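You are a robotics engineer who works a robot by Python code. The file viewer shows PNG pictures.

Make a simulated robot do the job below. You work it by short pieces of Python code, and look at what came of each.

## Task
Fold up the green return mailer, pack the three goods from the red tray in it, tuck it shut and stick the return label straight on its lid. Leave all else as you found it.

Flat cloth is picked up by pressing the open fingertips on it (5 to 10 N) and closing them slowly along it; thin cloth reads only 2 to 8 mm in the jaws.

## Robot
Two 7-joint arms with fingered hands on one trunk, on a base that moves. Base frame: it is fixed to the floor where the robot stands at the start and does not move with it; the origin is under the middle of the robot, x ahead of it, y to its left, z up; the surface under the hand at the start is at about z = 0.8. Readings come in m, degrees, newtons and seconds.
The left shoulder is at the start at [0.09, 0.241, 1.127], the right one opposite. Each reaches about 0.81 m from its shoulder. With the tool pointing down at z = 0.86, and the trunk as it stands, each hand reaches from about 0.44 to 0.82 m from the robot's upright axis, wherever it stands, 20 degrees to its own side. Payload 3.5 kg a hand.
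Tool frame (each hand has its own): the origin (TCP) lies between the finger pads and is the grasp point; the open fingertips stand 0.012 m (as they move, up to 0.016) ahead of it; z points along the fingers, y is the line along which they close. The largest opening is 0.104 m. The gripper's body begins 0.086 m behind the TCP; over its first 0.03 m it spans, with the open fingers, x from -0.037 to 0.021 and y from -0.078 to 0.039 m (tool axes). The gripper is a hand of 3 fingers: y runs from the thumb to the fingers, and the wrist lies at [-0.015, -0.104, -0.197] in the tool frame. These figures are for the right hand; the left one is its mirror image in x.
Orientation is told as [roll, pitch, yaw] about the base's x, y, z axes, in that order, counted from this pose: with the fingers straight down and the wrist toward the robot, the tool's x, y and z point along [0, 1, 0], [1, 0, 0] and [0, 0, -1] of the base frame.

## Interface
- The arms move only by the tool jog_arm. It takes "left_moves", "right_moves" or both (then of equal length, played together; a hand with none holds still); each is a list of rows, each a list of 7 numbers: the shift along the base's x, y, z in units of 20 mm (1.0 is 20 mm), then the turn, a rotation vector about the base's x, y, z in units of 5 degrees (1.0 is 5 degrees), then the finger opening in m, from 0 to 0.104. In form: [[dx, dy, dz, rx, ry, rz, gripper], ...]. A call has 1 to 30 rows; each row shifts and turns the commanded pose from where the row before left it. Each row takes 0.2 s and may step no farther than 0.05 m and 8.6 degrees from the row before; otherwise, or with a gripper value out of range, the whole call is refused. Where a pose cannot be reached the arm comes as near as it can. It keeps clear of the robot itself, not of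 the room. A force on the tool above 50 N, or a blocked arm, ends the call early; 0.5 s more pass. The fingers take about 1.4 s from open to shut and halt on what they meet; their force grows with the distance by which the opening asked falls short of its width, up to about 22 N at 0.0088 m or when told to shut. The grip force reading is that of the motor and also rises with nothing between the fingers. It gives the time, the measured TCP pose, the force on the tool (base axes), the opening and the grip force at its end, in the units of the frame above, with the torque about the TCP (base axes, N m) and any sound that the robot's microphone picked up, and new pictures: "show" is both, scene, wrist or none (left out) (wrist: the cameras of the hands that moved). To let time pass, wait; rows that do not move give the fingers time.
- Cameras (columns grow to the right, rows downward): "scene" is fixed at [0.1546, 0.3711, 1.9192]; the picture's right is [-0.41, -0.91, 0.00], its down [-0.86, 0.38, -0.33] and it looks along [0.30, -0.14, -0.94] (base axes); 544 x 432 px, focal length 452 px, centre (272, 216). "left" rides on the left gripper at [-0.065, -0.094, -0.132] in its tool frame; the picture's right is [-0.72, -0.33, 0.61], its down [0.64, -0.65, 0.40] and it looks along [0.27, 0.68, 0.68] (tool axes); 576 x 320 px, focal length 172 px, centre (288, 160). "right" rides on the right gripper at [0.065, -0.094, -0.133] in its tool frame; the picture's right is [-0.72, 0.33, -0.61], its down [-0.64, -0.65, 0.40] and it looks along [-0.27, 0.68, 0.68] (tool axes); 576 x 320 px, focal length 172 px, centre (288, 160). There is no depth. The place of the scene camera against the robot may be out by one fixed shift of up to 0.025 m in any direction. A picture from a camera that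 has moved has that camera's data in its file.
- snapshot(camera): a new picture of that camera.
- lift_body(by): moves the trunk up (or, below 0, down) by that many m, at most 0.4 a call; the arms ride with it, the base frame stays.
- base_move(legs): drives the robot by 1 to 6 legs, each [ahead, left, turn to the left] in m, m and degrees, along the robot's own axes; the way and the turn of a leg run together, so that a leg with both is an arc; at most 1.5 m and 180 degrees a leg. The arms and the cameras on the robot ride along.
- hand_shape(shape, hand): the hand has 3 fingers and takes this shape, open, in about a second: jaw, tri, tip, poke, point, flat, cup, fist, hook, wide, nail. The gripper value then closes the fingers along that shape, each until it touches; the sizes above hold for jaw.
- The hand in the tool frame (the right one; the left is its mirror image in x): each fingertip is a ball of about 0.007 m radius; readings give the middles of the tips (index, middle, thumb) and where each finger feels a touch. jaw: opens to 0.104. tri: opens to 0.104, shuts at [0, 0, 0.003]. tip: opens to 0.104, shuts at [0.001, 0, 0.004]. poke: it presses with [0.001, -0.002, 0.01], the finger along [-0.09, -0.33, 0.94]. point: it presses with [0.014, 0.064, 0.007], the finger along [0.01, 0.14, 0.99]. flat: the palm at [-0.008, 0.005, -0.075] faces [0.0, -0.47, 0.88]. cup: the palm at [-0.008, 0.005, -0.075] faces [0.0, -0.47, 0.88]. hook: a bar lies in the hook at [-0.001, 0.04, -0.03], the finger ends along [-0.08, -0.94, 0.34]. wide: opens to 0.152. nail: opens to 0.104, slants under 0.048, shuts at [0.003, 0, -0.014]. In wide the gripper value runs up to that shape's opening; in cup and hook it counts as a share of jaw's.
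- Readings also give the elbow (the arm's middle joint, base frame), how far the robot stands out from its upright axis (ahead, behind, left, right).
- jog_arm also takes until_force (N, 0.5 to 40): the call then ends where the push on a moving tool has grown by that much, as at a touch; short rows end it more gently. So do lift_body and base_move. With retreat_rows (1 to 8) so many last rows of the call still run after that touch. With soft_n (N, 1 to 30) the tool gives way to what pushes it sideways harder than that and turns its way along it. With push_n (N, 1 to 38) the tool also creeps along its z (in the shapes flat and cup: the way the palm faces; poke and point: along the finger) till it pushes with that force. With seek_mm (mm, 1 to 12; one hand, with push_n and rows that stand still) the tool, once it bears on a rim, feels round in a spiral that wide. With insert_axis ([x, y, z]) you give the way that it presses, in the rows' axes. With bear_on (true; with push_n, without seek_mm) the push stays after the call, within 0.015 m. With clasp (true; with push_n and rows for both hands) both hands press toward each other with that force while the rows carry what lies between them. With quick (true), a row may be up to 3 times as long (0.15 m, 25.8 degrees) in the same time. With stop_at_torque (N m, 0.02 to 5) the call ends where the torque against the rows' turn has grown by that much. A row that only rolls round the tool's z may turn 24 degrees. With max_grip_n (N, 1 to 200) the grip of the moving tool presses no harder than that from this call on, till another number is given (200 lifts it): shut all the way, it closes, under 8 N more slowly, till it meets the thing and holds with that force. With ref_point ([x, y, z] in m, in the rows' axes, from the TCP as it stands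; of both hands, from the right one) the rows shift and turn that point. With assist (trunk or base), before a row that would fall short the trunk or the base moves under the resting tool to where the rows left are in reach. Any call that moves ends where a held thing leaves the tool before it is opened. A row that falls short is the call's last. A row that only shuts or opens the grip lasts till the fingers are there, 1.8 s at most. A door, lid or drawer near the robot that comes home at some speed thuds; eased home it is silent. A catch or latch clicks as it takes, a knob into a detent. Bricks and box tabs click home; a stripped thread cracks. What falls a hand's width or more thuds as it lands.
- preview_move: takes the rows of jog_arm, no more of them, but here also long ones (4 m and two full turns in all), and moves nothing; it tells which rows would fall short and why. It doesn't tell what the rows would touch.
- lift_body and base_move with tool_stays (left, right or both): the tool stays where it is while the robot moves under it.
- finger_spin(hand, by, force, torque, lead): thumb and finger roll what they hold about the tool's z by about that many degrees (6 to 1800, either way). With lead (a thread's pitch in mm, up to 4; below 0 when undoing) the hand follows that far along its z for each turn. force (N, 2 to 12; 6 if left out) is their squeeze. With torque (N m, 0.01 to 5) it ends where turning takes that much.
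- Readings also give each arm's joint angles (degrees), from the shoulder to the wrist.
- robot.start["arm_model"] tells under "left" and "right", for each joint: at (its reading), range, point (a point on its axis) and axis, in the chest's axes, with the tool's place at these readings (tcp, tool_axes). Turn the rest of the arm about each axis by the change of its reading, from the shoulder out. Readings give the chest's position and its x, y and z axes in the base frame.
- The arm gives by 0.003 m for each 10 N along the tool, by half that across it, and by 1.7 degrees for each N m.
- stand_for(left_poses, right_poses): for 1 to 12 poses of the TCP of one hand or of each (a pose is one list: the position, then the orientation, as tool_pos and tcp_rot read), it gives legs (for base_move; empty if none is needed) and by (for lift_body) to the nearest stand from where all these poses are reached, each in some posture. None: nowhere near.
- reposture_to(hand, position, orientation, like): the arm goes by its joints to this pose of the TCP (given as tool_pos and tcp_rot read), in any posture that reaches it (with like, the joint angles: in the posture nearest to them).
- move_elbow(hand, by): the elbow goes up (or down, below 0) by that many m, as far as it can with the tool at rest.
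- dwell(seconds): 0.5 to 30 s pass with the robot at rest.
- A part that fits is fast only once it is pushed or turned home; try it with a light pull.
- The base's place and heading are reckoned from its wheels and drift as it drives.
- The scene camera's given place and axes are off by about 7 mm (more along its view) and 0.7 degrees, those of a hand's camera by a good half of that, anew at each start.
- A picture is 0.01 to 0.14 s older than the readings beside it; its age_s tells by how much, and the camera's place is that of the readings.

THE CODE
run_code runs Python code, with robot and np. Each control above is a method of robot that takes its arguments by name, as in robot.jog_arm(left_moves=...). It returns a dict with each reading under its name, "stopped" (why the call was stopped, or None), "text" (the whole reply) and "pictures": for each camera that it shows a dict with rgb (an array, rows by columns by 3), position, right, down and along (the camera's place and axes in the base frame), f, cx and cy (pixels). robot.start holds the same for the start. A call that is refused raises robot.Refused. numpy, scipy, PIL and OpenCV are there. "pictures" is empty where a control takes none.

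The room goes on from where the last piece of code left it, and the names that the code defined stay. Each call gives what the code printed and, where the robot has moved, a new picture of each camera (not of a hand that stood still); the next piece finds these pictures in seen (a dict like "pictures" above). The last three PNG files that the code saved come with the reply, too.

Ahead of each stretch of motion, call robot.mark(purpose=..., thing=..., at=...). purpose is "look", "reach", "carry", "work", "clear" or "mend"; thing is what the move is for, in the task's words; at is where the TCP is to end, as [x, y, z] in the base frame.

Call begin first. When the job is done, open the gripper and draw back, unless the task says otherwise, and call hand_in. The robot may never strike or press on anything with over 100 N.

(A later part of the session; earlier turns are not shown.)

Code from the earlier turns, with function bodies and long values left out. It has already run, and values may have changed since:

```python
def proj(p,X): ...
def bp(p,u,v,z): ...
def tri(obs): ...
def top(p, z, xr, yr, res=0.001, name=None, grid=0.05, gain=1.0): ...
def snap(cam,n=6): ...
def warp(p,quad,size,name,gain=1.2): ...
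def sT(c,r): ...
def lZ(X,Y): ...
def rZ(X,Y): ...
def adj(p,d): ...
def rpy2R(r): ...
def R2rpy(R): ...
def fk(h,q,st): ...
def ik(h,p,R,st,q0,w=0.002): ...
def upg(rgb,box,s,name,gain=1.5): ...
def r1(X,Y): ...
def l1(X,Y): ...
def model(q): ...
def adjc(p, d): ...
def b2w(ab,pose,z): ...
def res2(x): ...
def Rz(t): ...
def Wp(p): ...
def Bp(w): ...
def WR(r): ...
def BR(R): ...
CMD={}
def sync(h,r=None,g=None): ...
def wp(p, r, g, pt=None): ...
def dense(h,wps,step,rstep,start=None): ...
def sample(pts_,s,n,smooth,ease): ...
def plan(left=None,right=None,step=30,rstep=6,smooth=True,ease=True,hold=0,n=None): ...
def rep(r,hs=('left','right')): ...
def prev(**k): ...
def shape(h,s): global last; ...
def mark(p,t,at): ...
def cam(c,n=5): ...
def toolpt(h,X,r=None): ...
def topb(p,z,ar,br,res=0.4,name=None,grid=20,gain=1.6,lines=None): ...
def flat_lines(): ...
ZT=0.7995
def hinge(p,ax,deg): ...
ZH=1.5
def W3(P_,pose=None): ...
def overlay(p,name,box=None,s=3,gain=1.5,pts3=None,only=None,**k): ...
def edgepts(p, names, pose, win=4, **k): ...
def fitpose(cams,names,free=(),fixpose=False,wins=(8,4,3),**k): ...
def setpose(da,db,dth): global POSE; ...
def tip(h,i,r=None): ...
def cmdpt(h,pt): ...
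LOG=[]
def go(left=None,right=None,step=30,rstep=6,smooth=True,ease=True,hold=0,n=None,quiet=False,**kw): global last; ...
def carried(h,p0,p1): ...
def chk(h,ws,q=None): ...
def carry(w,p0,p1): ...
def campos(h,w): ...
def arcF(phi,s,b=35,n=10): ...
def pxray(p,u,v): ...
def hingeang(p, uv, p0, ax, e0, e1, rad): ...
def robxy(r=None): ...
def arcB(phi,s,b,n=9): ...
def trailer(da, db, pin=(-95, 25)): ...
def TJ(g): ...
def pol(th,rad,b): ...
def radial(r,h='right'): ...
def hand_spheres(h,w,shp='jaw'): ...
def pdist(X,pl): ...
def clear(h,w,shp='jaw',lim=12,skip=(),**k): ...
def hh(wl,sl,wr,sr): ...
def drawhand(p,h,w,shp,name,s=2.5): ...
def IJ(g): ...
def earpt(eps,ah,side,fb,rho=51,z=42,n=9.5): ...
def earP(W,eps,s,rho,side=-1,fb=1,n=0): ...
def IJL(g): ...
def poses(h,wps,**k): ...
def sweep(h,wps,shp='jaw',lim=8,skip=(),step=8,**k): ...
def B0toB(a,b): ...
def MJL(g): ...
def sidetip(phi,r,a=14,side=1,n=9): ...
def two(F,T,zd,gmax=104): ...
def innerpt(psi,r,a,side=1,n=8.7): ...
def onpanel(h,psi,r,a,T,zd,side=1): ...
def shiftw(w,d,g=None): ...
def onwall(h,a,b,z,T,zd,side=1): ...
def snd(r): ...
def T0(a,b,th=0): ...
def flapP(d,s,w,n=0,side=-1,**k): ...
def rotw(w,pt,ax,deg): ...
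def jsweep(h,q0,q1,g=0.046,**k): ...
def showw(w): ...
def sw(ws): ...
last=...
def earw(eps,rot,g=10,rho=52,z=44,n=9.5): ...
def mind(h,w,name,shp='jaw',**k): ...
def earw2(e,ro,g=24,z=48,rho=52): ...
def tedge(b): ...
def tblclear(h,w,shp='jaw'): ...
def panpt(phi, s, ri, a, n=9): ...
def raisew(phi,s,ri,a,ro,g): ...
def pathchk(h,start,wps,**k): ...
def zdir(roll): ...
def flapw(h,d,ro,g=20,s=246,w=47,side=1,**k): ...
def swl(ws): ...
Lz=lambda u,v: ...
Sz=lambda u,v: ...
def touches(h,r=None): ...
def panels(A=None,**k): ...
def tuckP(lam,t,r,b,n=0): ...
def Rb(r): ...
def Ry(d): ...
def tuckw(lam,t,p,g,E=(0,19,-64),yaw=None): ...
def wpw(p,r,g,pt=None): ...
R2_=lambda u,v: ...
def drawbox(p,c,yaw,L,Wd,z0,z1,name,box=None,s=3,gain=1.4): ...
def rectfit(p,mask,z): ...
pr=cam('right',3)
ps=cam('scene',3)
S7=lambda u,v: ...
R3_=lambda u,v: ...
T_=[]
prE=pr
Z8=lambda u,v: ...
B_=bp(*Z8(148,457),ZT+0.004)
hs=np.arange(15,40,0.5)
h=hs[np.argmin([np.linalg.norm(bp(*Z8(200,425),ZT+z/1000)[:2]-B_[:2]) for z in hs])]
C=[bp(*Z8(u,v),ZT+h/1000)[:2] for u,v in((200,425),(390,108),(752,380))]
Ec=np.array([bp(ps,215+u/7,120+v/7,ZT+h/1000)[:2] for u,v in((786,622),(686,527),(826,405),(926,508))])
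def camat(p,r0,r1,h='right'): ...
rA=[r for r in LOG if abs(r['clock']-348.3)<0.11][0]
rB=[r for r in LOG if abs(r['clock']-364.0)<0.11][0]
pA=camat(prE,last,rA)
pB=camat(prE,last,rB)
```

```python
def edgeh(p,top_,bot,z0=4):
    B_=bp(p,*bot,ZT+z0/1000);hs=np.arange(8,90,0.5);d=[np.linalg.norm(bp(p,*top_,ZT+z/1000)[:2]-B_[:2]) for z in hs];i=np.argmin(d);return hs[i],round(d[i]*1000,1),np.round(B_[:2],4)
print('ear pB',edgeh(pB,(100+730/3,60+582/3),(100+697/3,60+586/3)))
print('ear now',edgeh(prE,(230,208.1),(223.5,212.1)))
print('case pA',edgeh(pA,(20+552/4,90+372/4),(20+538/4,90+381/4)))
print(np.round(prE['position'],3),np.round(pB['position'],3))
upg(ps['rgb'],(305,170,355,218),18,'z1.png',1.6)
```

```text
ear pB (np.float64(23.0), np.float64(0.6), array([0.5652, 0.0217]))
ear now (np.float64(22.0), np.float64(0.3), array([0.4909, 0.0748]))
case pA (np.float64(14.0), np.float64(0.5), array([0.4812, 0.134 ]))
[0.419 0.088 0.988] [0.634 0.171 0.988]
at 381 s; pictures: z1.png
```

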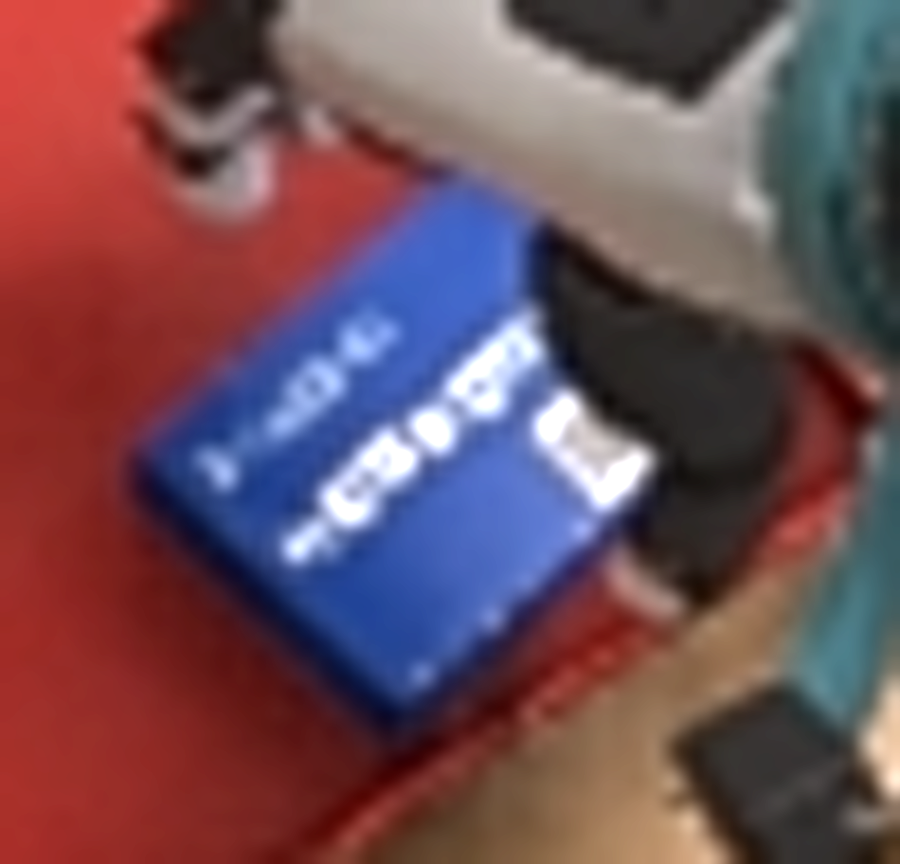

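```python
EC=np.array([0.528,0.050]);Eyaw=19.4;u=np.array([np.cos(np.radians(Eyaw)),np.sin(np.radians(Eyaw))])
E1=wpw((*(EC+0.006*u),ZT+0.027),[0,0,Eyaw],74);E2=wpw((*(EC+0.014*u),ZT+0.0195),[0,0,Eyaw],72)
mark('reach','earphones',E2)
r=go(right=[shiftw(E1,(0,0,14)),E1,E2],n=6,quiet=None)
r=go(right=[shiftw(E2,(0,0,0),40)],n=2,hold=3,max_grip_n=10,quiet=None)
CE=[shiftw(E2,(0,2,36),40),wp((-66,-450,108),[0,0,1],40),wp((-62,-200,126),[0,0,0],40),wp((-56,-95,126),[0,0,0],40),wp((-22,-61,104),[0,0,0],40),wp((3,-59,68),[0,0,0],40),wp((4,-59,36),[0,0,0],40)]
pathchk('right',[E2[0],E2[1],0.054],[[w[0],w[1],0.054] for w in CE])
mark('carry','earphones',CE[-1])
r=go(right=CE[:1],n=3,quiet=None)
m,_=plan(right=CE[1:],step=36);print(len(m['right_moves']),robot.preview_move(**m)['text'])
```

```text
t 382.2 stopped: None
  right tcp [ -62.3 -584.7   19.3] rot [0.3 0.2 2. ] F [-0.3  0.4 -0.5] T [-0.01  0.    0.03] w 0.07 gf 0.0 cmd-err [0.6 1.8 0.2]
     tips [[-21.6, -577.1, 14.9], [-20.2, -594.2, 14.8], [-102.6, -586.1, 15.2]] elbow [-412. -508.  313.] q [95.3, 78.4, -106.1, 67.9, 115.7, -35.2, -28.8]
  > right joints allow a turn about the tool's z of: [0.0, -30.0]
t 384.3 stopped: None
  right tcp [ -62.2 -584.9   19.4] rot [0.2 0.2 2. ] F [-0.1 -0.1  0. ] T [-0.01 -0.01  0.  ] w 0.0494 gf 10.2 cmd-err [0.5 2.  0.1]
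     tips [[-31.8, -578.0, 15.1], [-29.8, -595.2, 14.7], [-96.3, -586.1, 17.0]] elbow [-412. -508.  313.] q [95.3, 78.4, -106.1, 67.9, 115.6, -35.2, -28.8]
  > left_mean force: [-0.09, 0.01, -0.12]
  > right_mean force: [0.08, -0.03, -0.2]
  > right_touch: [[0.0061, 0.0267, 0.0036], [-0.0102, 0.0257, 0.0034], [-0.0003, -0.0288, 0.0031]]
  > right joints allow a turn about the tool's z of: [0.0, -30.0]
table ((13, 32), [-62.0, -583.0, 24.0])
{}
t 385.3 stopped: None
  right tcp [ -62.5 -580.4   55.9] rot [0.3 0.2 2. ] F [-0.4  0.1 -0.6] T [-0.02  0.01 -0.03] w 0.049 gf 10.0 cmd-err [ 0.8 -0.5 -0.4]
     tips [[-32.0, -573.5, 51.6], [-31.1, -590.4, 51.9], [-96.6, -581.6, 53.5]] elbow [-424. -511.  323.] q [100.1, 81.1, -104.0, 71.9, 108.9, -40.7, -23.1]
  > right_touch: [[0.0059, 0.0263, 0.0038], [-0.0114, 0.0254, 0.0037], [0.0007, -0.0291, 0.0033]]
  > right joints allow a turn about the tool's z of: [140.0, -40.0]
18 every row is in reach
right fingertips at the last pose, as now bent (base frame): [[0.476, 0.588, 0.832], [0.481, 0.572, 0.832], [0.415, 0.563, 0.833]]
at 385 s; pictures: scene, right
```

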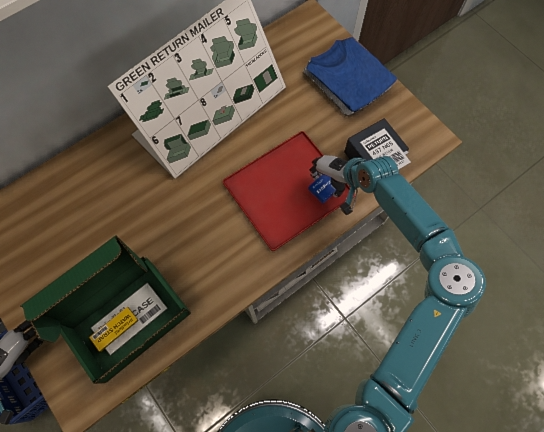

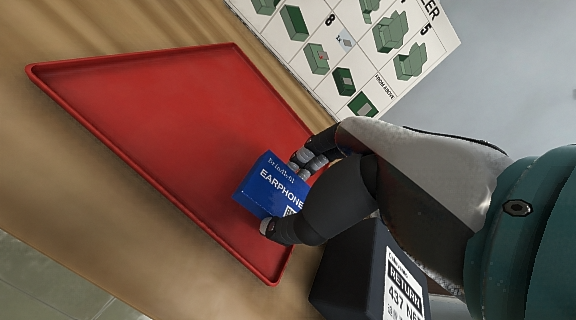

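```python
r=go(right=CE[1:],step=36,quiet=None)
r=go(right=[wp((4,-59,27),[0,0,0],40)],n=3,ease=False,until_force=1.5,quiet=None)
```

```text
t 389.3 stopped: None
  right tcp [  2.8 -59.2  34.7] rot [0.4 0.4 0.2] F [-0.7 -0.1 -0.9] T [-0.01 -0.03 -0.03] w 0.049 gf 10.3 cmd-err [1.2 0.2 1.3]
     tips [[33.5, -53.3, 30.3], [33.8, -70.2, 30.6], [-31.3, -59.3, 32.4]] elbow [-201. -328.  305.] q [98.2, 23.8, -104.5, 100.5, 46.2, -68.5, 86.7]
  > right_touch: [[0.0067, 0.0263, 0.0049], [-0.0114, 0.0267, 0.0042], [0.0, -0.0276, 0.0024]]
  > right joints allow a turn about the tool's z of: [110.0, -50.0]
t 390.7 stopped: stopped in row 3 (right hand): the force on the tool changed by as much as was asked; the commanded pose now lies on the row's line, as far along as the tool got
  right tcp [  4. -60.  30.] rot [0.4 0.3 0.2] F [-0.2  0.6  0.1] T [0.03 0.01 0.  ] w 0.0494 gf 9.6 cmd-err [-0.  1.  0.]
     tips [[34.7, -54.1, 25.7], [34.8, -70.0, 26.5], [-30.1, -60.1, 27.7]] elbow [-199. -328.  303.] q [97.5, 23.7, -104.6, 100.1, 45.5, -68.2, 86.7]
  > right_touch: [[0.0057, 0.0275, 0.0034], [-0.012, 0.0258, 0.0029], [0.0005, -0.0275, 0.0027]]
  > right joints allow a turn about the tool's z of: [110.0, -50.0]
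  > stopped in row 3 (right hand): the force on the tool changed by as much as was asked; the commanded pose now lies on the row's line, as far along as the tool got
at 391 s; pictures: scene, right
```

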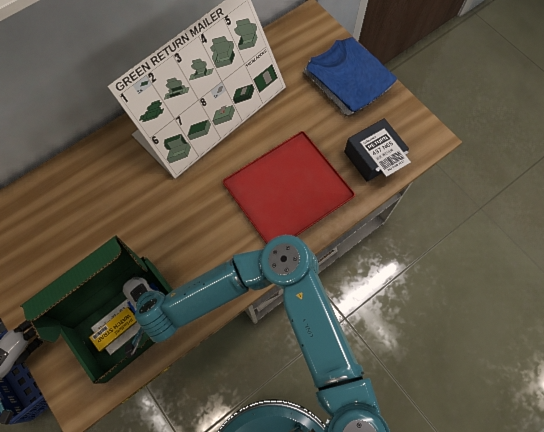

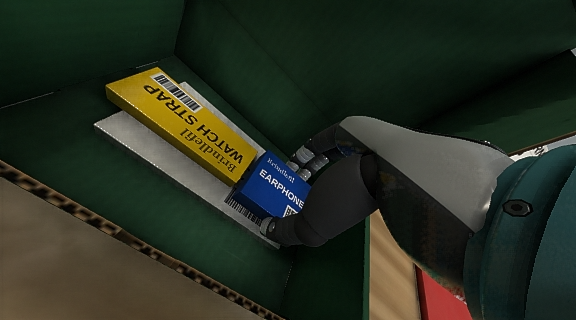

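```python
def lidT(th,bk): return hinge((78,0,ZH),(0,-1,0),bk)@hinge((153.5,0,ZH),(0,-1,0),90-bk+th)
def lidP(th,s,b,n,bk): return (lidT(th,bk)@[153.5+s,b,ZH-n,1])[:3]
def tkP(th,t,r,b,n,bk): return (lidT(th,bk)@hinge((304,0,ZH),(0,-1,0),t)@[304+r,b,ZH-n,1])[:3]
BR_=45;YC=14
def closew(th,t,r,bk,p=None,g=None,sf=130,gap=0):
    T=tkP(th,t,r,BR_,10,bk)
    if p is None:
        F=lidP(th,sf,BR_,8.5+gap,bk);d=F-T;p=-np.degrees(np.arctan2(d[2],d[0]));g=(np.hypot(d[0],d[2])-11*np.sin(np.radians(YC))*0)/np.cos(np.radians(YC))-15
    R=Ry(p)@Rb([0,0,YC])
    return wp(T,R,g,TJ(g))
CL=[(-5.5,61,48,85,-6,46),(0,76,47,85,-5,46),(10,87,46,86,-4,48),(22,94,46,86,-6,50),(35,100,45,86,None,None),(48,105,44,85.5,None,None),(60,109,42,85,None,None),(70,108,33,85,None,None)]
CWs=[closew(*k) for k in CL]
sw(CWs)
for k,w in zip(CL,CWs): print(k[:3],clear('right',w,Bk=k[3],lid=90-k[3]+k[0],tuck=k[1],dL=91))
c=CMD['right']
UP=[wp((2,-59,72),[0,0,0],70),wp((-34,-45,135),[0,-8,4],58),wp((-48,0,235),[0,-18,10],48),wp((-8,40,305),[0,-16,14],46),shiftw(CWs[0],(-6,0,34)),shiftw(CWs[0],(4,0,8))]
pathchk('right',shiftw(c,(0,0,2),70),UP)
chk('right',UP+CWs)
m,_=plan(right=UP+CWs);print(len(m['right_moves']),robot.preview_move(**m)['text'])
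LF=flapw('left',93,[0,-35,-68],g=20,s=153.5+52,w=46);swl([LF]);print(clear('left',LF,dL=93),[hh(LF,'jaw',w,'jaw') for w in UP+CWs[:4]])
```

```text
[ 94.  52. 268.] [-1. -6. 14.] 46 thumb [ 65.  45. 262.] index [123.  66. 267.]
[ 71.  52. 254.] [-1. -5. 14.] 46 thumb [ 41.  45. 248.] index [ 99.  66. 253.]
[ 41.  53. 234.] [-1. -4. 14.] 48 thumb [ 10.  45. 229.] index [ 70.  66. 233.]
[ 12.  53. 211.] [-1. -6. 14.] 50 thumb [-19.  45. 205.] index [ 42.  67. 211.]
[-14.  52. 185.] [ -3. -12.  14.] 46 thumb [-42.  45. 175.] index [ 14.  66. 187.]
[-33.  52. 159.] [ -8. -28.  16.] 44 thumb [-57.  45. 143.] index [ -8.  65. 169.]
[-46.  52. 133.] [-12. -41.  19.] 41 thumb [-64.  45. 113.] index [-24.  64. 148.]
[-53.  51. 114.] [-14. -44.  20.] 34 thumb [-68.  45.  96.] index [-35.  63. 128.]
(-5.5, 61, 48) {'tuck': (0, 43)}
(0, 76, 47) {'tuck': (0, 43)}
(10, 87, 46) {'lid': (6, 23), 'tuck': (0, 43)}
(22, 94, 46) {'lid': (4, 23), 'tuck': (0, 43)}
(35, 100, 45) {'lid': (-2, 23), 'tuck': (0, 43)}
(48, 105, 44) {'lid': (-2, 23), 'tuck': (0, 43)}
(60, 109, 42) {'lid': (-2, 23), 'tuck': (0, 43)}
(70, 108, 33) {'lid': (-2, 23), 'tuck': (0, 43)}
table ((25, 32), [4.0, -59.0, 36.0])
{'tuck': (9, 43, [98.0, 52.0, 276.0])}
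right [  2. -59.  72.] [0. 0. 0.] q [ 102.   24. -102.  103.   50.  -72.   85.] err 0.0 elbow [-201. -330.  326.] wrist [-102.  -74.  269.]
right [-34. -45. 135.] [-0. -8.  4.] q [108.  27. -99. 118.  47. -79.  91.] err 0.0 elbow [-208. -343.  356.] wrist [-163.  -69.  316.]
right [-48.   0. 235.] [  0. -18.  10.] q [117.  23. -92. 122.  49. -83.  91.] err 0.0 elbow [-208. -322.  404.] wrist [-203.  -43.  390.]
right [ -8.  40. 305.] [ -0. -16.  14.] q [121.  16. -86. 103.  60. -78.  74.] err 0.0 elbow [-205. -285.  432.] wrist [-155.  -12.  466.]
right [ 88.  52. 302.] [-1. -6. 14.] q [118.   0. -83.  61.  70. -74.  45.] err 0.0 elbow [-191. -204.  417.] wrist [-30.  12. 488.]
right [ 98.  52. 276.] [-1. -6. 14.] q [115.   0. -85.  60.  69. -71.  46.] err 0.0 elbow [-187. -203.  403.] wrist [-20.  12. 462.]
right [ 94.  52. 268.] [-1. -6. 14.] q [114.   1. -85.  63.  68. -71.  48.] err 0.0 elbow [-186. -208.  399.] wrist [-24.  12. 454.]
right [ 71.  52. 254.] [-1. -5. 14.] q [114.   4. -86.  71.  67. -73.  53.] err 0.0 elbow [-186. -224.  395.] wrist [-44.  12. 442.]
right [ 41.  53. 234.] [-1. -4. 14.] q [113.   7. -87.  81.  65. -75.  60.] err 0.0 elbow [-185. -240.  390.] wrist [-71.  13. 424.]
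right [ 12.  53. 211.] [-1. -6. 14.] q [111.  10. -89.  92.  60. -76.  69.] err 0.0 elbow [-185. -255.  381.] wrist [-106.   13.  397.]
right [-14.  52. 185.] [ -3. -12.  14.] q [109.  12. -92. 105.  48. -79.  80.] err 0.0 elbow [-185. -265.  366.] wrist [-152.   12.  356.]
right [-33.  52. 159.] [ -8. -28.  16.] q [ 104.   11. -101.  117.   23.  -88.   94.] err 0.0 elbow [-182. -260.  340.] wrist [-214.   12.  285.]
right [-46.  52. 133.] [-12. -41.  19.] q [  98.    7. -111.  119.    1.  -99.  100.] err 0.0 elbow [-181. -244.  301.] wrist [-251.   12.  213.]
right [-53.  51. 114.] [-14. -44.  20.] q [  95.    6. -115.  119.   -5. -102.  102.] err 0.0 elbow [-182. -237.  285.] wrist [-262.   11.  184.]
26 every row is in reach
right fingertips at the last pose, as now bent (base frame): [[0.379, 0.681, 0.931], [0.386, 0.666, 0.935], [0.343, 0.647, 0.888]]
[ 43. 135. 126.] [  0. -35. -68.] 20 thumb [ 38. 147. 113.] index [ 43. 118. 133.] middle [ 59. 124. 133.]
{'dL': (0, 23)} [149, 141, 126, 127, 125, 109, 102, 89, 70, 50]
at 391 s; pictures: scene
```

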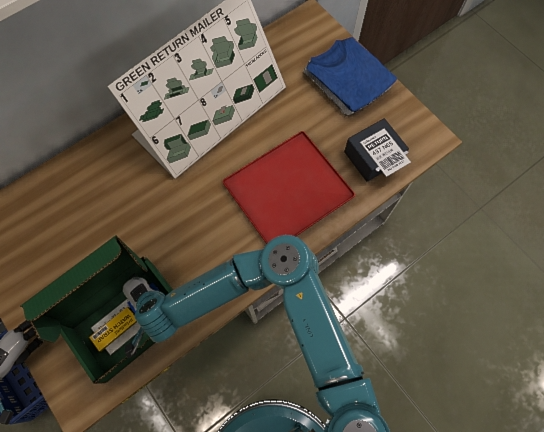

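```python
YC=19
CWs=[closew(*k) for k in CL]
UP=[wp((2,-59,72),[0,0,0],70),wp((-36,-45,135),[0,-8,5],58),wp((-52,0,235),[0,-18,13],48),wp((-12,40,308),[0,-16,18],46),shiftw(CWs[0],(-6,0,34)),shiftw(CWs[0],(5,0,9))]
LF2=shiftw(LF,(0,2.5,0))
LFp=[shiftw(LF2,(30,36,-40)),shiftw(LF2,(2,20,-2)),LF2]
pathchk('left',CMD['left'],LFp[:2])
mark('clear','earphones',(0,-59,90))
r=go(right=[shiftw(c,(0,0,1),72)],n=2,hold=1,quiet=True);print(r['right_contact_force'],r['right_gripper_width'])
mark('reach','green return mailer: tuck and left dust flap',UP[-1])
r=go(left=LFp,right=UP,step=32)
print(touches('left'),touches('right'))
ps=cam('scene',3);pr=cam('right',3);pl=cam('left',3)
K=dict(dL=93)
overlay(ps,'ov.png',box=(0,200,260,432),s=4,gain=1.6,**K)
overlay(pr,'ovr.png',s=2,gain=2.0,**K)
overlay(pl,'ovl.png',s=2,gain=2.0,**K)
```

```text
table ((24, 43), [97.0, 160.0, 45.0])
{}
[-0.2, 0.0, -0.4] 0.0719
t 395.5 stopped: None
  left tcp [ 42.7 138.4 127.5] rot [ -0.3 -34.8 -67.6] F [ 0.3  0.4 -0.2] T [ 0.01 -0.    0.  ] w 0.0197 gf 0.1 cmd-err [ 0.1 -0.9 -1.7]
     tips [[43.2, 121.6, 133.9], [59.1, 127.6, 133.8], [37.9, 149.7, 115.9]] elbow [-260.  473.  222.] q [66.4, 50.3, -57.8, 90.4, 121.8, -38.0, -57.2]
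  right tcp [ 98.3  53.9 275.5] rot [-1.9 -5.5 19.2] F [-0.3 -0.2 -0.1] T [ 0.04 -0.02  0.03] w 0.0456 gf 0.0 cmd-err [0.1 1.  1.4]
     tips [[125.3, 69.5, 274.3], [130.3, 53.3, 275.1], [69.4, 43.7, 268.3]] elbow [-188. -208.  407.] q [115.7, 1.2, -86.6, 60.1, 72.9, -67.9, 40.3]
  > left joints allow a turn about the tool's z of: [130.0, -20.0]
  > right joints allow a turn about the tool's z of: [50.0, -50.0]
[None, None, None] [None, None, None]
at 395 s; pictures: scene, right, left, ov.png, ovr.png, ovl.png
```

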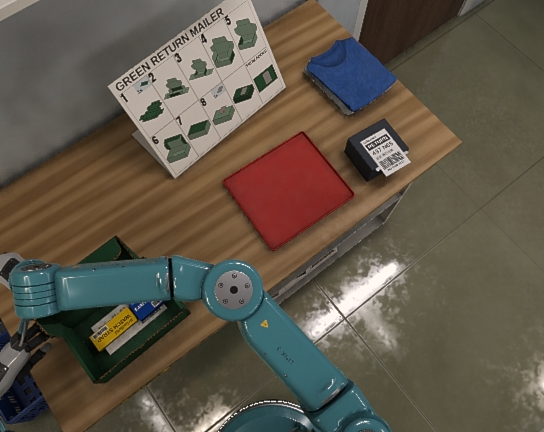

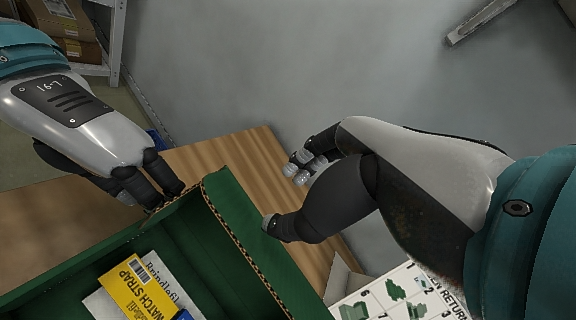

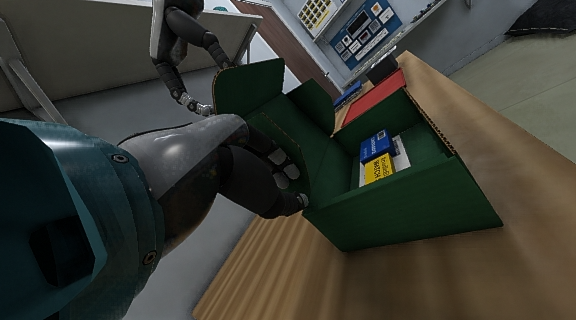

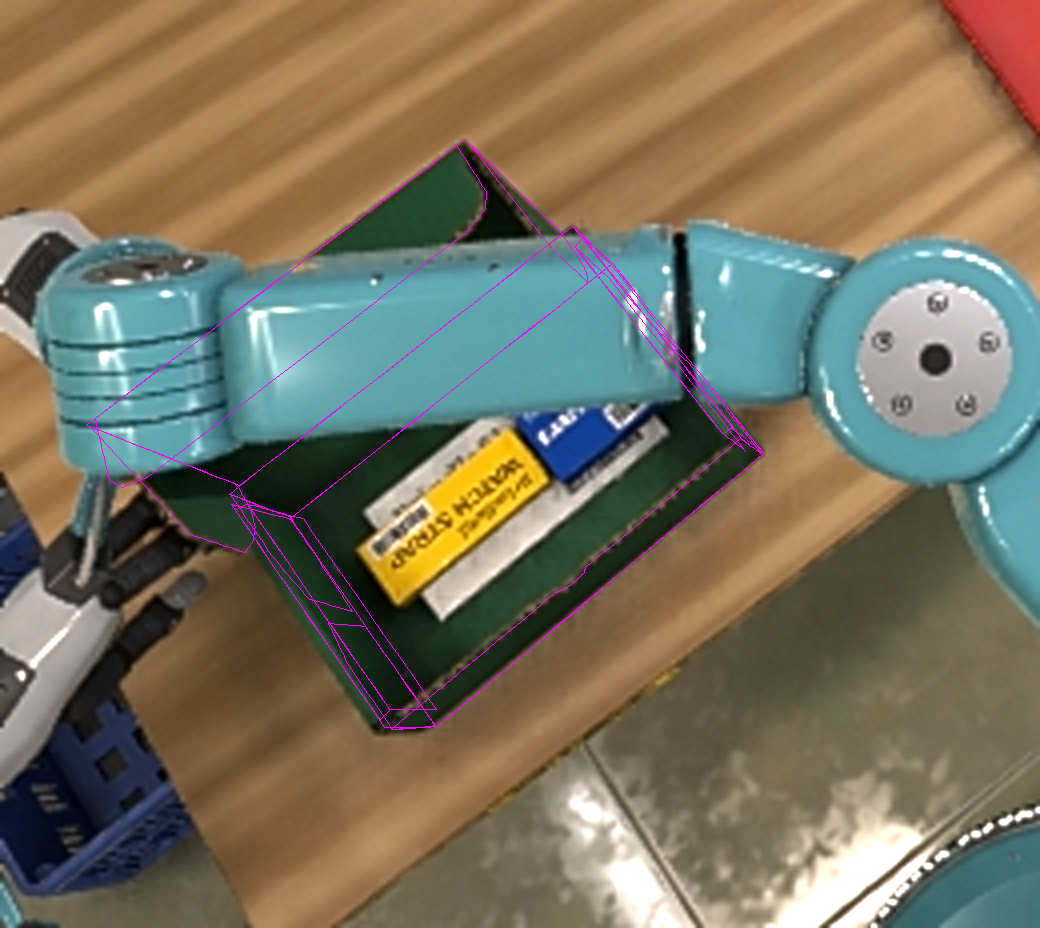

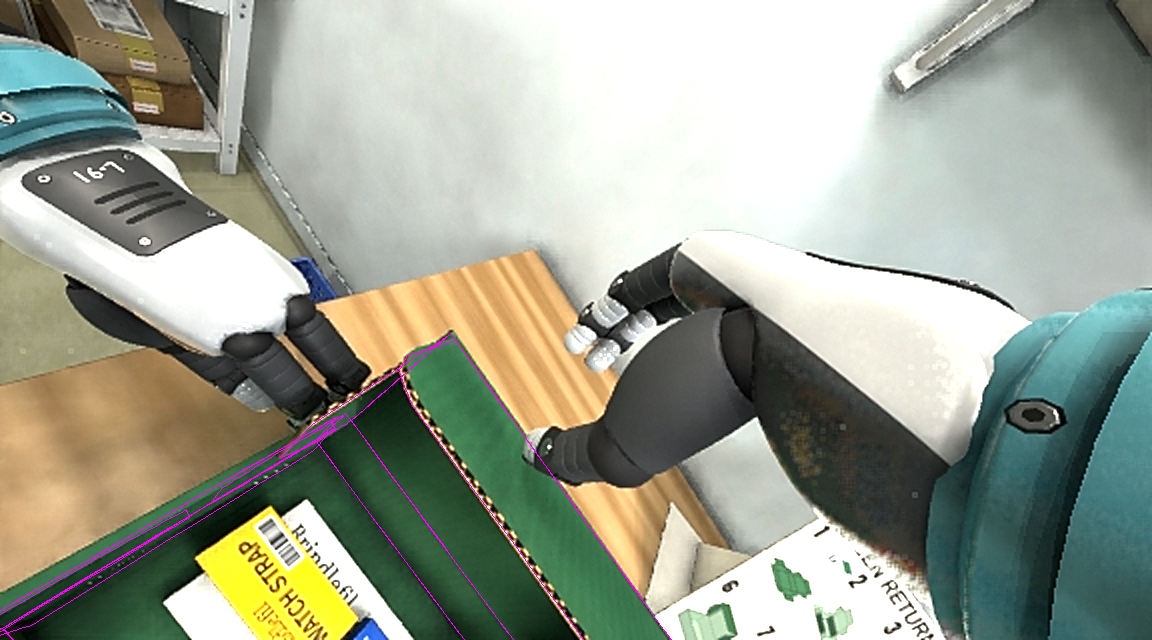

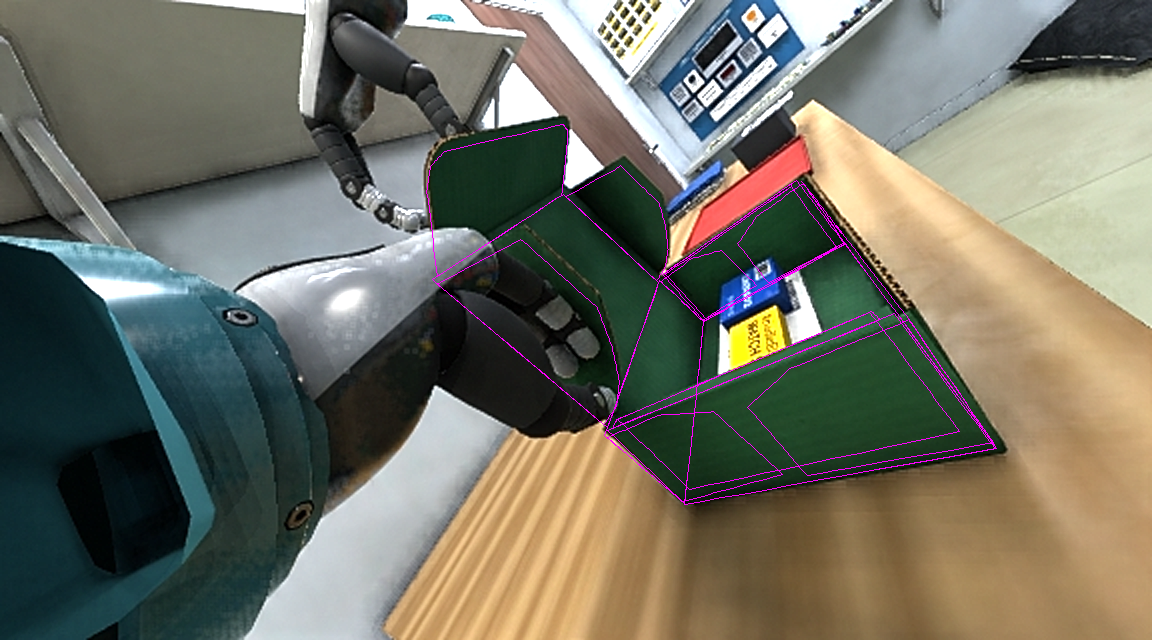

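```python
mark('work','green return mailer: lid',CWs[3])
r=go(left=[shiftw(LF2,(0,-1,0))]*2,right=CWs[:4],step=14)
print(touches('left'),touches('right'))
ps=cam('scene',3);pr=cam('right',3);pl=cam('left',3)
K=dict(dL=92,Bk=86,lid=26,tuck=94)
overlay(ps,'ov.png',box=(0,200,260,432),s=4,gain=1.6,**K)
overlay(pr,'ovr.png',s=2,gain=2.0,**K)
overlay(pl,'ovl.png',s=2,gain=2.0,**K)
```

```text
t 397.5 stopped: None
  left tcp [ 42.8 136.7 128.4] rot [ -0.2 -34.9 -67.6] F [-0.3  1.  -0.4] T [-0.03 -0.03 -0.05] w 0.0196 gf 0.1 cmd-err [-0.  -0.2 -2.6]
     tips [[43.3, 120.4, 134.9], [59.2, 125.9, 134.8], [38.0, 148.0, 116.8]] elbow [-254.  471.  220.] q [66.6, 50.2, -57.9, 90.6, 121.6, -37.8, -56.8]
  right tcp [ 10.6  54.  211.6] rot [-1.9 -5.3 18.9] F [0.6 0.9 2.8] T [-0.03  0.08 -0.04] w 0.0511 gf 0.0 cmd-err [ 0.8  1.6 -0.2]
     tips [[40.3, 70.5, 210.8], [44.2, 53.8, 211.4], [-22.1, 43.0, 205.4]] elbow [-188. -259.  395.] q [114.3, 10.9, -92.3, 92.7, 64.1, -70.8, 65.6]
  > left_touch: [[-0.0093, 0.0304, -0.0058], -, -]
  > right_touch: [[0.0075, 0.0268, 0.0048], -, [-0.0051, -0.0377, 0.0107]]
  > left joints allow a turn about the tool's z of: [130.0, -10.0]
  > right joints allow a turn about the tool's z of: [90.0, -100.0]
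[array([ 42.5, 113.2, 150.6]), None, None] [array([ 33.9,  69.7, 209.1]), None, array([-22.2,  37. , 197.6])]
at 397 s; pictures: scene, right, ov.png, ovr.png, ovl.png
```

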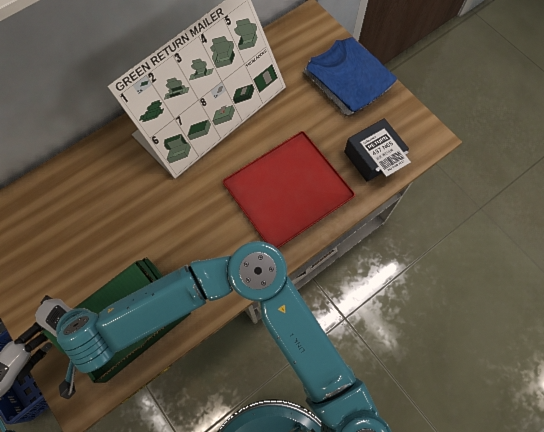

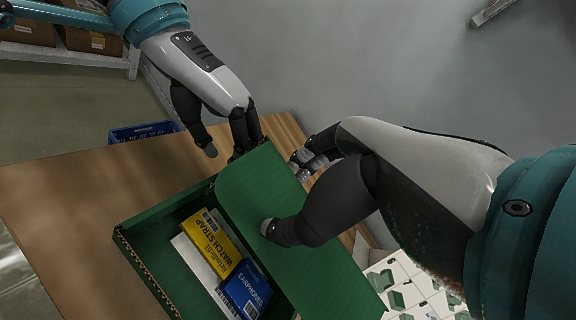

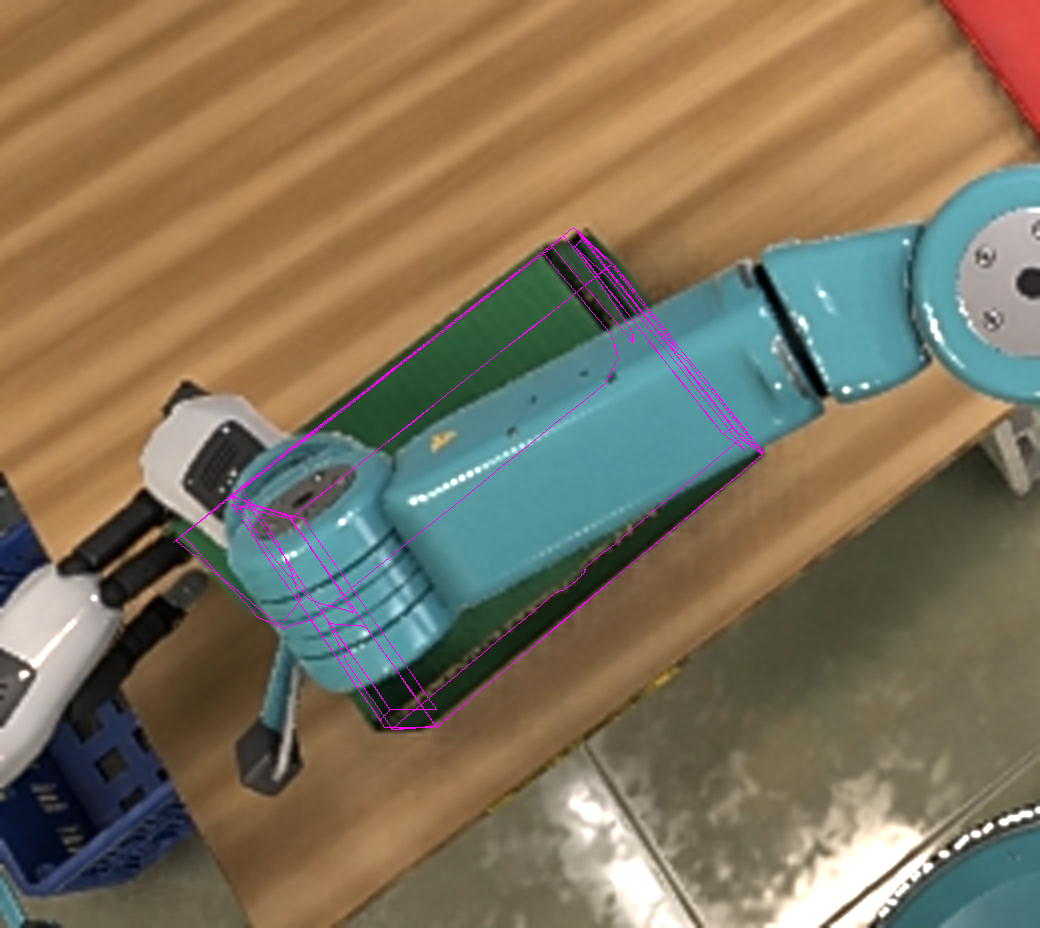

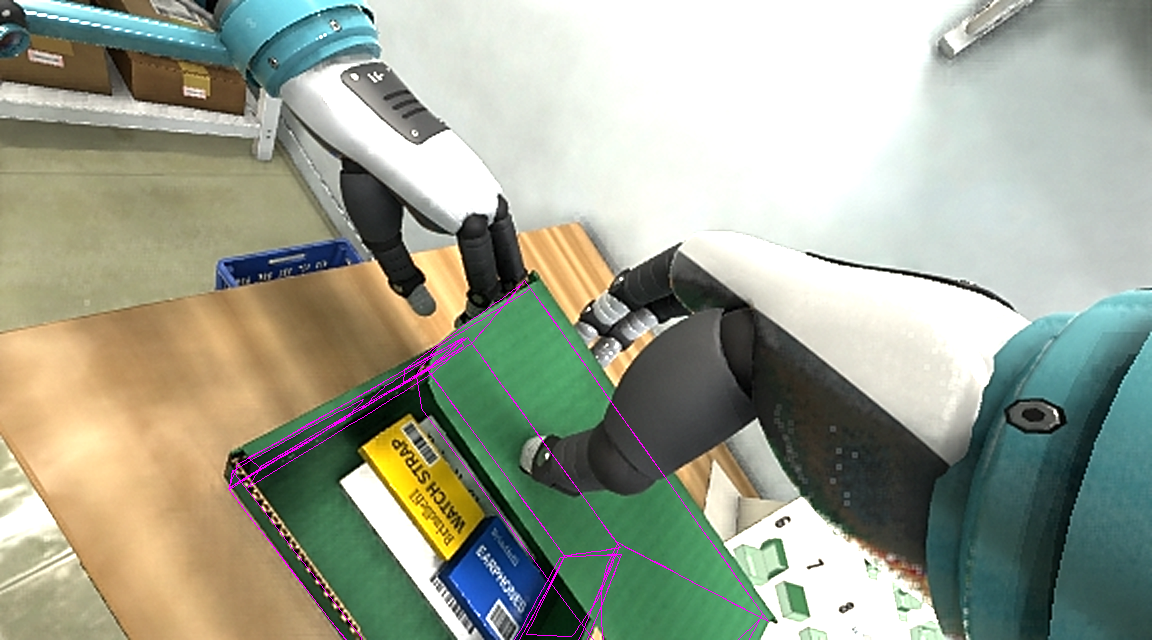

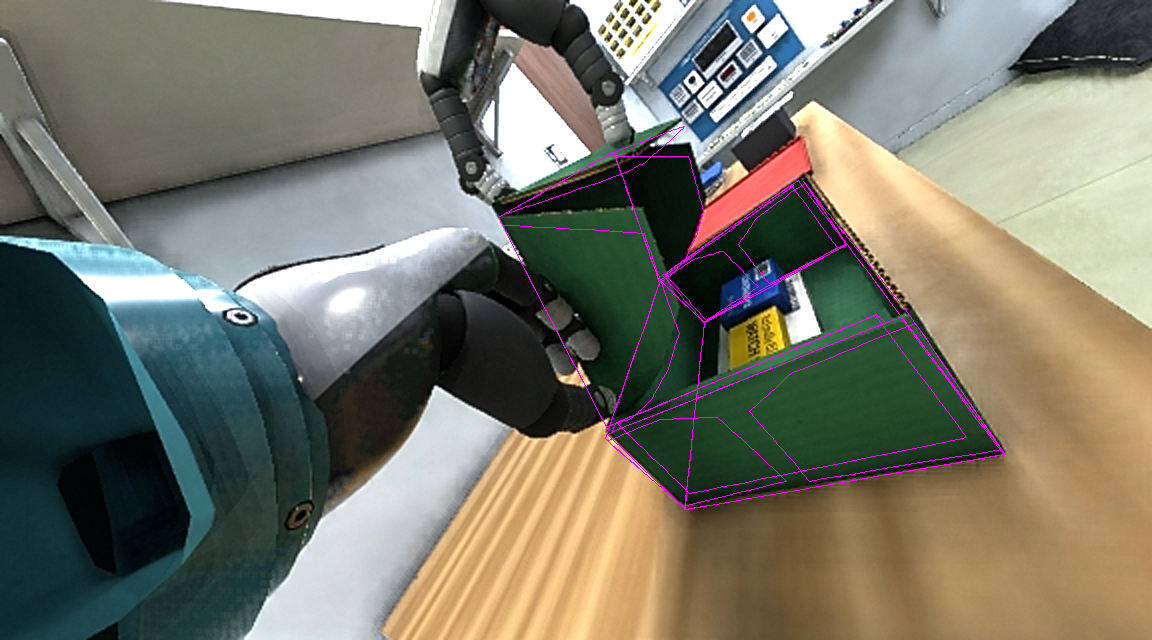

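```python
upg(pl['rgb'],(290,60,410,210),7,'z1.png',2.6)
upg(ps['rgb'],(125,250,175,300),16,'z2.png',2.0)
KK=dict(dL=92,Bk=85,lid=35,tuck=98)
for ro in ([0,-30,-86],[0,-25,-84],[-8,-28,-80],[0,-35,-80]):
    w=wp((105,96,44),ro,16,IJL(16))
    for _ in range(6):
        d=min(mind('left',w,n,**KK)[0] for n in('Bk','oL','eBL'));w=shiftw(w,(-d*0.9,0,0))
    print(ro,clear('left',w,**KK));swl([w]);chk('left',[w])
```

```text
[0, -30, -86] {'Bk': (0, 20), 'lid': (0, 20), 'eBL': (10, 43), 'dL': (7, 17)}
[100. 112.  39.] [  0. -30. -86.] 16 thumb [ 99. 123.  29.] index [95. 96. 44.] middle [112.  97.  44.]
left [100. 112.  39.] [  0. -30. -86.] q [ 79.  15. -56.  20. 126. -77. -97.] err 0.0 elbow [-169.  303.  229.] wrist [102. 301. 158.]
[0, -25, -84] {'Bk': (0, 20), 'lid': (0, 20), 'eBL': (8, 43), 'dL': (9, 17), 'oL': (11, 43)}
[ 99. 112.  41.] [ -0. -25. -84.] 16 thumb [ 98. 125.  31.] index [95. 96. 44.] middle [112.  98.  44.]
left [ 99. 112.  41.] [ -0. -25. -84.] q [ 77.  21. -60.  36. 123. -69. -87.] err 0.0 elbow [-177.  333.  223.] wrist [ 96. 291. 175.]
[-8, -28, -80] {'Bk': (0, 20), 'lid': (0, 20), 'eBL': (3, 43), 'dL': (9, 17), 'oL': (6, 43)}
[ 95. 112.  39.] [ -8. -28. -80.] 16 thumb [ 93. 124.  29.] index [91. 96. 44.] middle [108.  98.  41.]
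left [ 95. 112.  39.] [ -8. -28. -80.] q [ 82.  11. -61.  11. 129. -80. -93.] err 0.2 elbow [-163.  283.  241.] wrist [105. 299. 161.]
[0, -35, -80] {'Bk': (0, 20), 'lid': (0, 20), 'eBL': (7, 43), 'dL': (4, 17), 'oL': (10, 43)}
[ 99. 112.  38.] [  0. -35. -80.] 16 thumb [ 97. 122.  27.] index [96. 96. 44.] middle [112.  99.  44.]
left [ 99. 112.  38.] [  0. -35. -80.] q [ 70.  23. -54.  39. 129. -66. -91.] err 0.0 elbow [-192.  347.  197.] wrist [ 79. 310. 140.]
at 397 s; pictures: z1.png, z2.png
```

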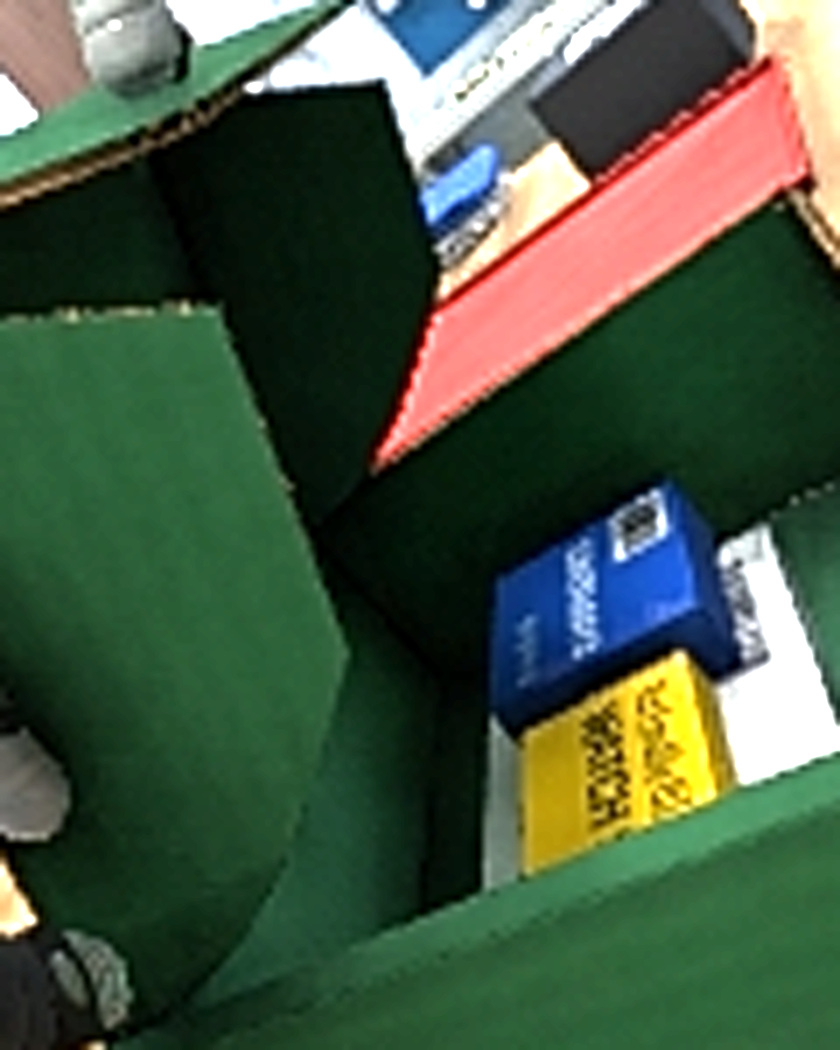

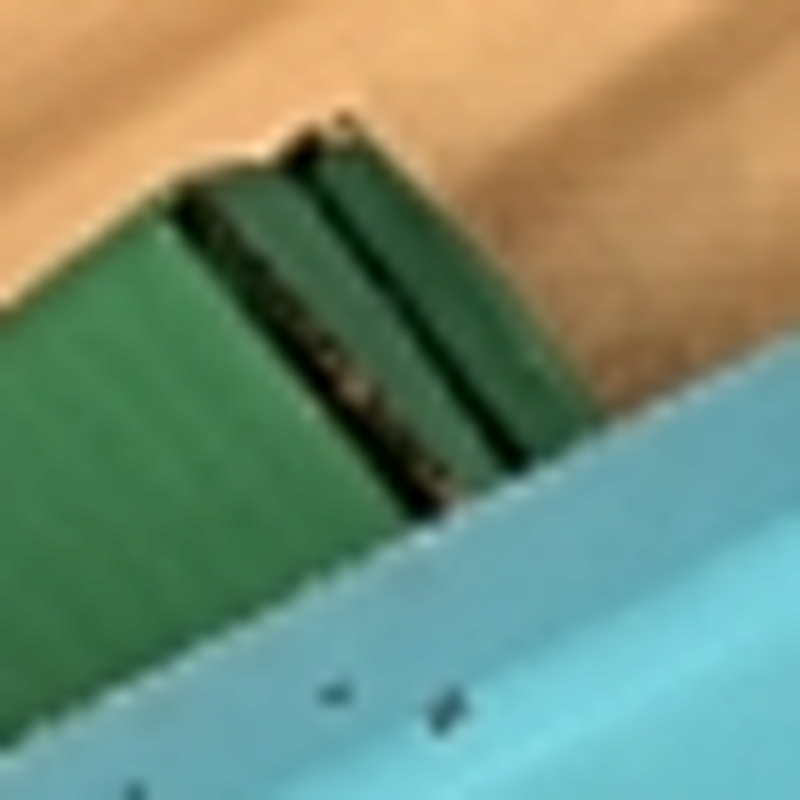

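```python
w=wp((105,97,29),[0,-28,-82],8,IJL(8))
for _ in range(6):
    d=min(mind('left',w,n,**KK)[0] for n in('Bk','oL','eBL'));w=shiftw(w,(-d*0.9,0,0))
LS=w;print(clear('left',LS,**KK));swl([LS])
LSp=[shiftw(CMD['left'],(8,26,-6)),wp((92,160,80),[0,-31,-75],12,IJL(12)),shiftw(LS,(16,36,6)),shiftw(LS,(10,4,0)),shiftw(LS,(1,0,0))]
pathchk('left',CMD['left'],LSp,dL=90,Bk=86,lid=30,tuck=95)
chk('left',LSp)
mid=closew(29,97,46,86,-9,49)
mark('work','green return mailer: lid',mid)
r=go(right=[mid],n=2,quiet=True);print(r['stopped'],r['right_contact_force'],r['left_contact_force'])
mark('reach','green return mailer: back wall',LS)
r=go(left=LSp,step=26)
print(touches('left'),touches('right'))
ps=cam('scene',3);pr=cam('right',3);pl=cam('left',3)
K=dict(dL=90,Bk=86,lid=33,tuck=97)
overlay(pr,'ovr.png',s=2,gain=2.0,**K)
overlay(pl,'ovl.png',s=2,gain=2.0,**K)
```

```text
{'Bk': (0, 17), 'lid': (0, 17), 'eBL': (9, 17), 'dL': (3, 17), 'oL': (11, 16), 'table': (10, 43)}
[101. 110.  27.] [ -0. -28. -82.] 8 thumb [100. 118.  19.] index [96. 97. 29.] middle [113.  99.  29.]
table ((10, 43), [102.0, 110.0, 27.0])
{'lid': (2, 17, [102.0, 110.0, 27.0]), 'dL': (4, 23, [44.0, 141.0, 125.0]), 'Bk': (2, 17, [102.0, 110.0, 27.0]), 'eBL': (10, 17, [102.0, 110.0, 27.0])}
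left [ 51. 162. 120.] [  0. -35. -68.] q [ 64.  51. -55.  86. 126. -42. -64.] err 0.0 elbow [-262.  472.  216.] wrist [-10. 352. 221.]
left [ 94. 174.  76.] [ -0. -31. -75.] q [ 71.  37. -55.  56. 128. -61. -79.] err 0.0 elbow [-215.  413.  213.] wrist [ 59. 363. 191.]
left [117. 146.  33.] [ -0. -28. -82.] q [  81.   14.  -62.   11.  131.  -77. -101.] err 2.1 elbow [-164.  298.  240.] wrist [102. 330. 159.]
left [111. 114.  27.] [ -0. -28. -82.] q [ 79.  15. -63.  21. 131. -71. -96.] err 0.0 elbow [-169.  304.  227.] wrist [100. 299. 152.]
left [102. 110.  27.] [ -0. -28. -82.] q [ 76.  21. -63.  33. 130. -67. -91.] err 0.0 elbow [-179.  331.  216.] wrist [ 91. 295. 152.]
None [-0.2, -1.3, 4.3] [-2.1, 2.5, -0.2]
t 400.3 stopped: None
  left tcp [113.5 146.3  35. ] rot [ -0.3 -28.3 -81.5] F [-0.6 -0.1 -0.3] T [-0.03 -0.01  0.03] w 0.0097 gf 0.0 cmd-err [-11.7 -36.8  -8.3]
     tips [[108.6, 135.9, 37.0], [126.3, 135.8, 36.7], [110.7, 153.5, 29.5]] elbow [-162.  293.  243.] q [81.7, 13.1, -53.8, 9.1, 123.1, -79.0, -100.4]
  right tcp [ -5.5  56.  197.4] rot [-2.7 -8.2 19.1] F [-1.3  0.8  3.1] T [-0.03  0.11 -0.09] w 0.0469 gf 0.8 cmd-err [ 2.2 -0.6 -0.2]
     tips [[22.8, 71.8, 197.6], [25.8, 55.1, 198.5], [-34.9, 45.8, 189.0]] elbow [-185. -268.  389.] q [113.3, 12.2, -93.9, 99.7, 57.7, -71.7, 72.4]
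  > left hand out of reach, approached as far as the arm can: row 6 (row 6: the arm is stretched; short by 0.004 m and 1.0 degrees)
  > right_touch: [[0.0078, 0.0246, 0.0074], -, [-0.0034, -0.0333, 0.0114]]
  > left joints allow a turn about the tool's z of: [0.0, 0.0]
[None, None, None] [array([ 16.1,  71.4, 193.2]), None, array([-33.9,  42. , 181.5])]
at 400 s; pictures: scene, right, left, ovr.png, ovl.png
```

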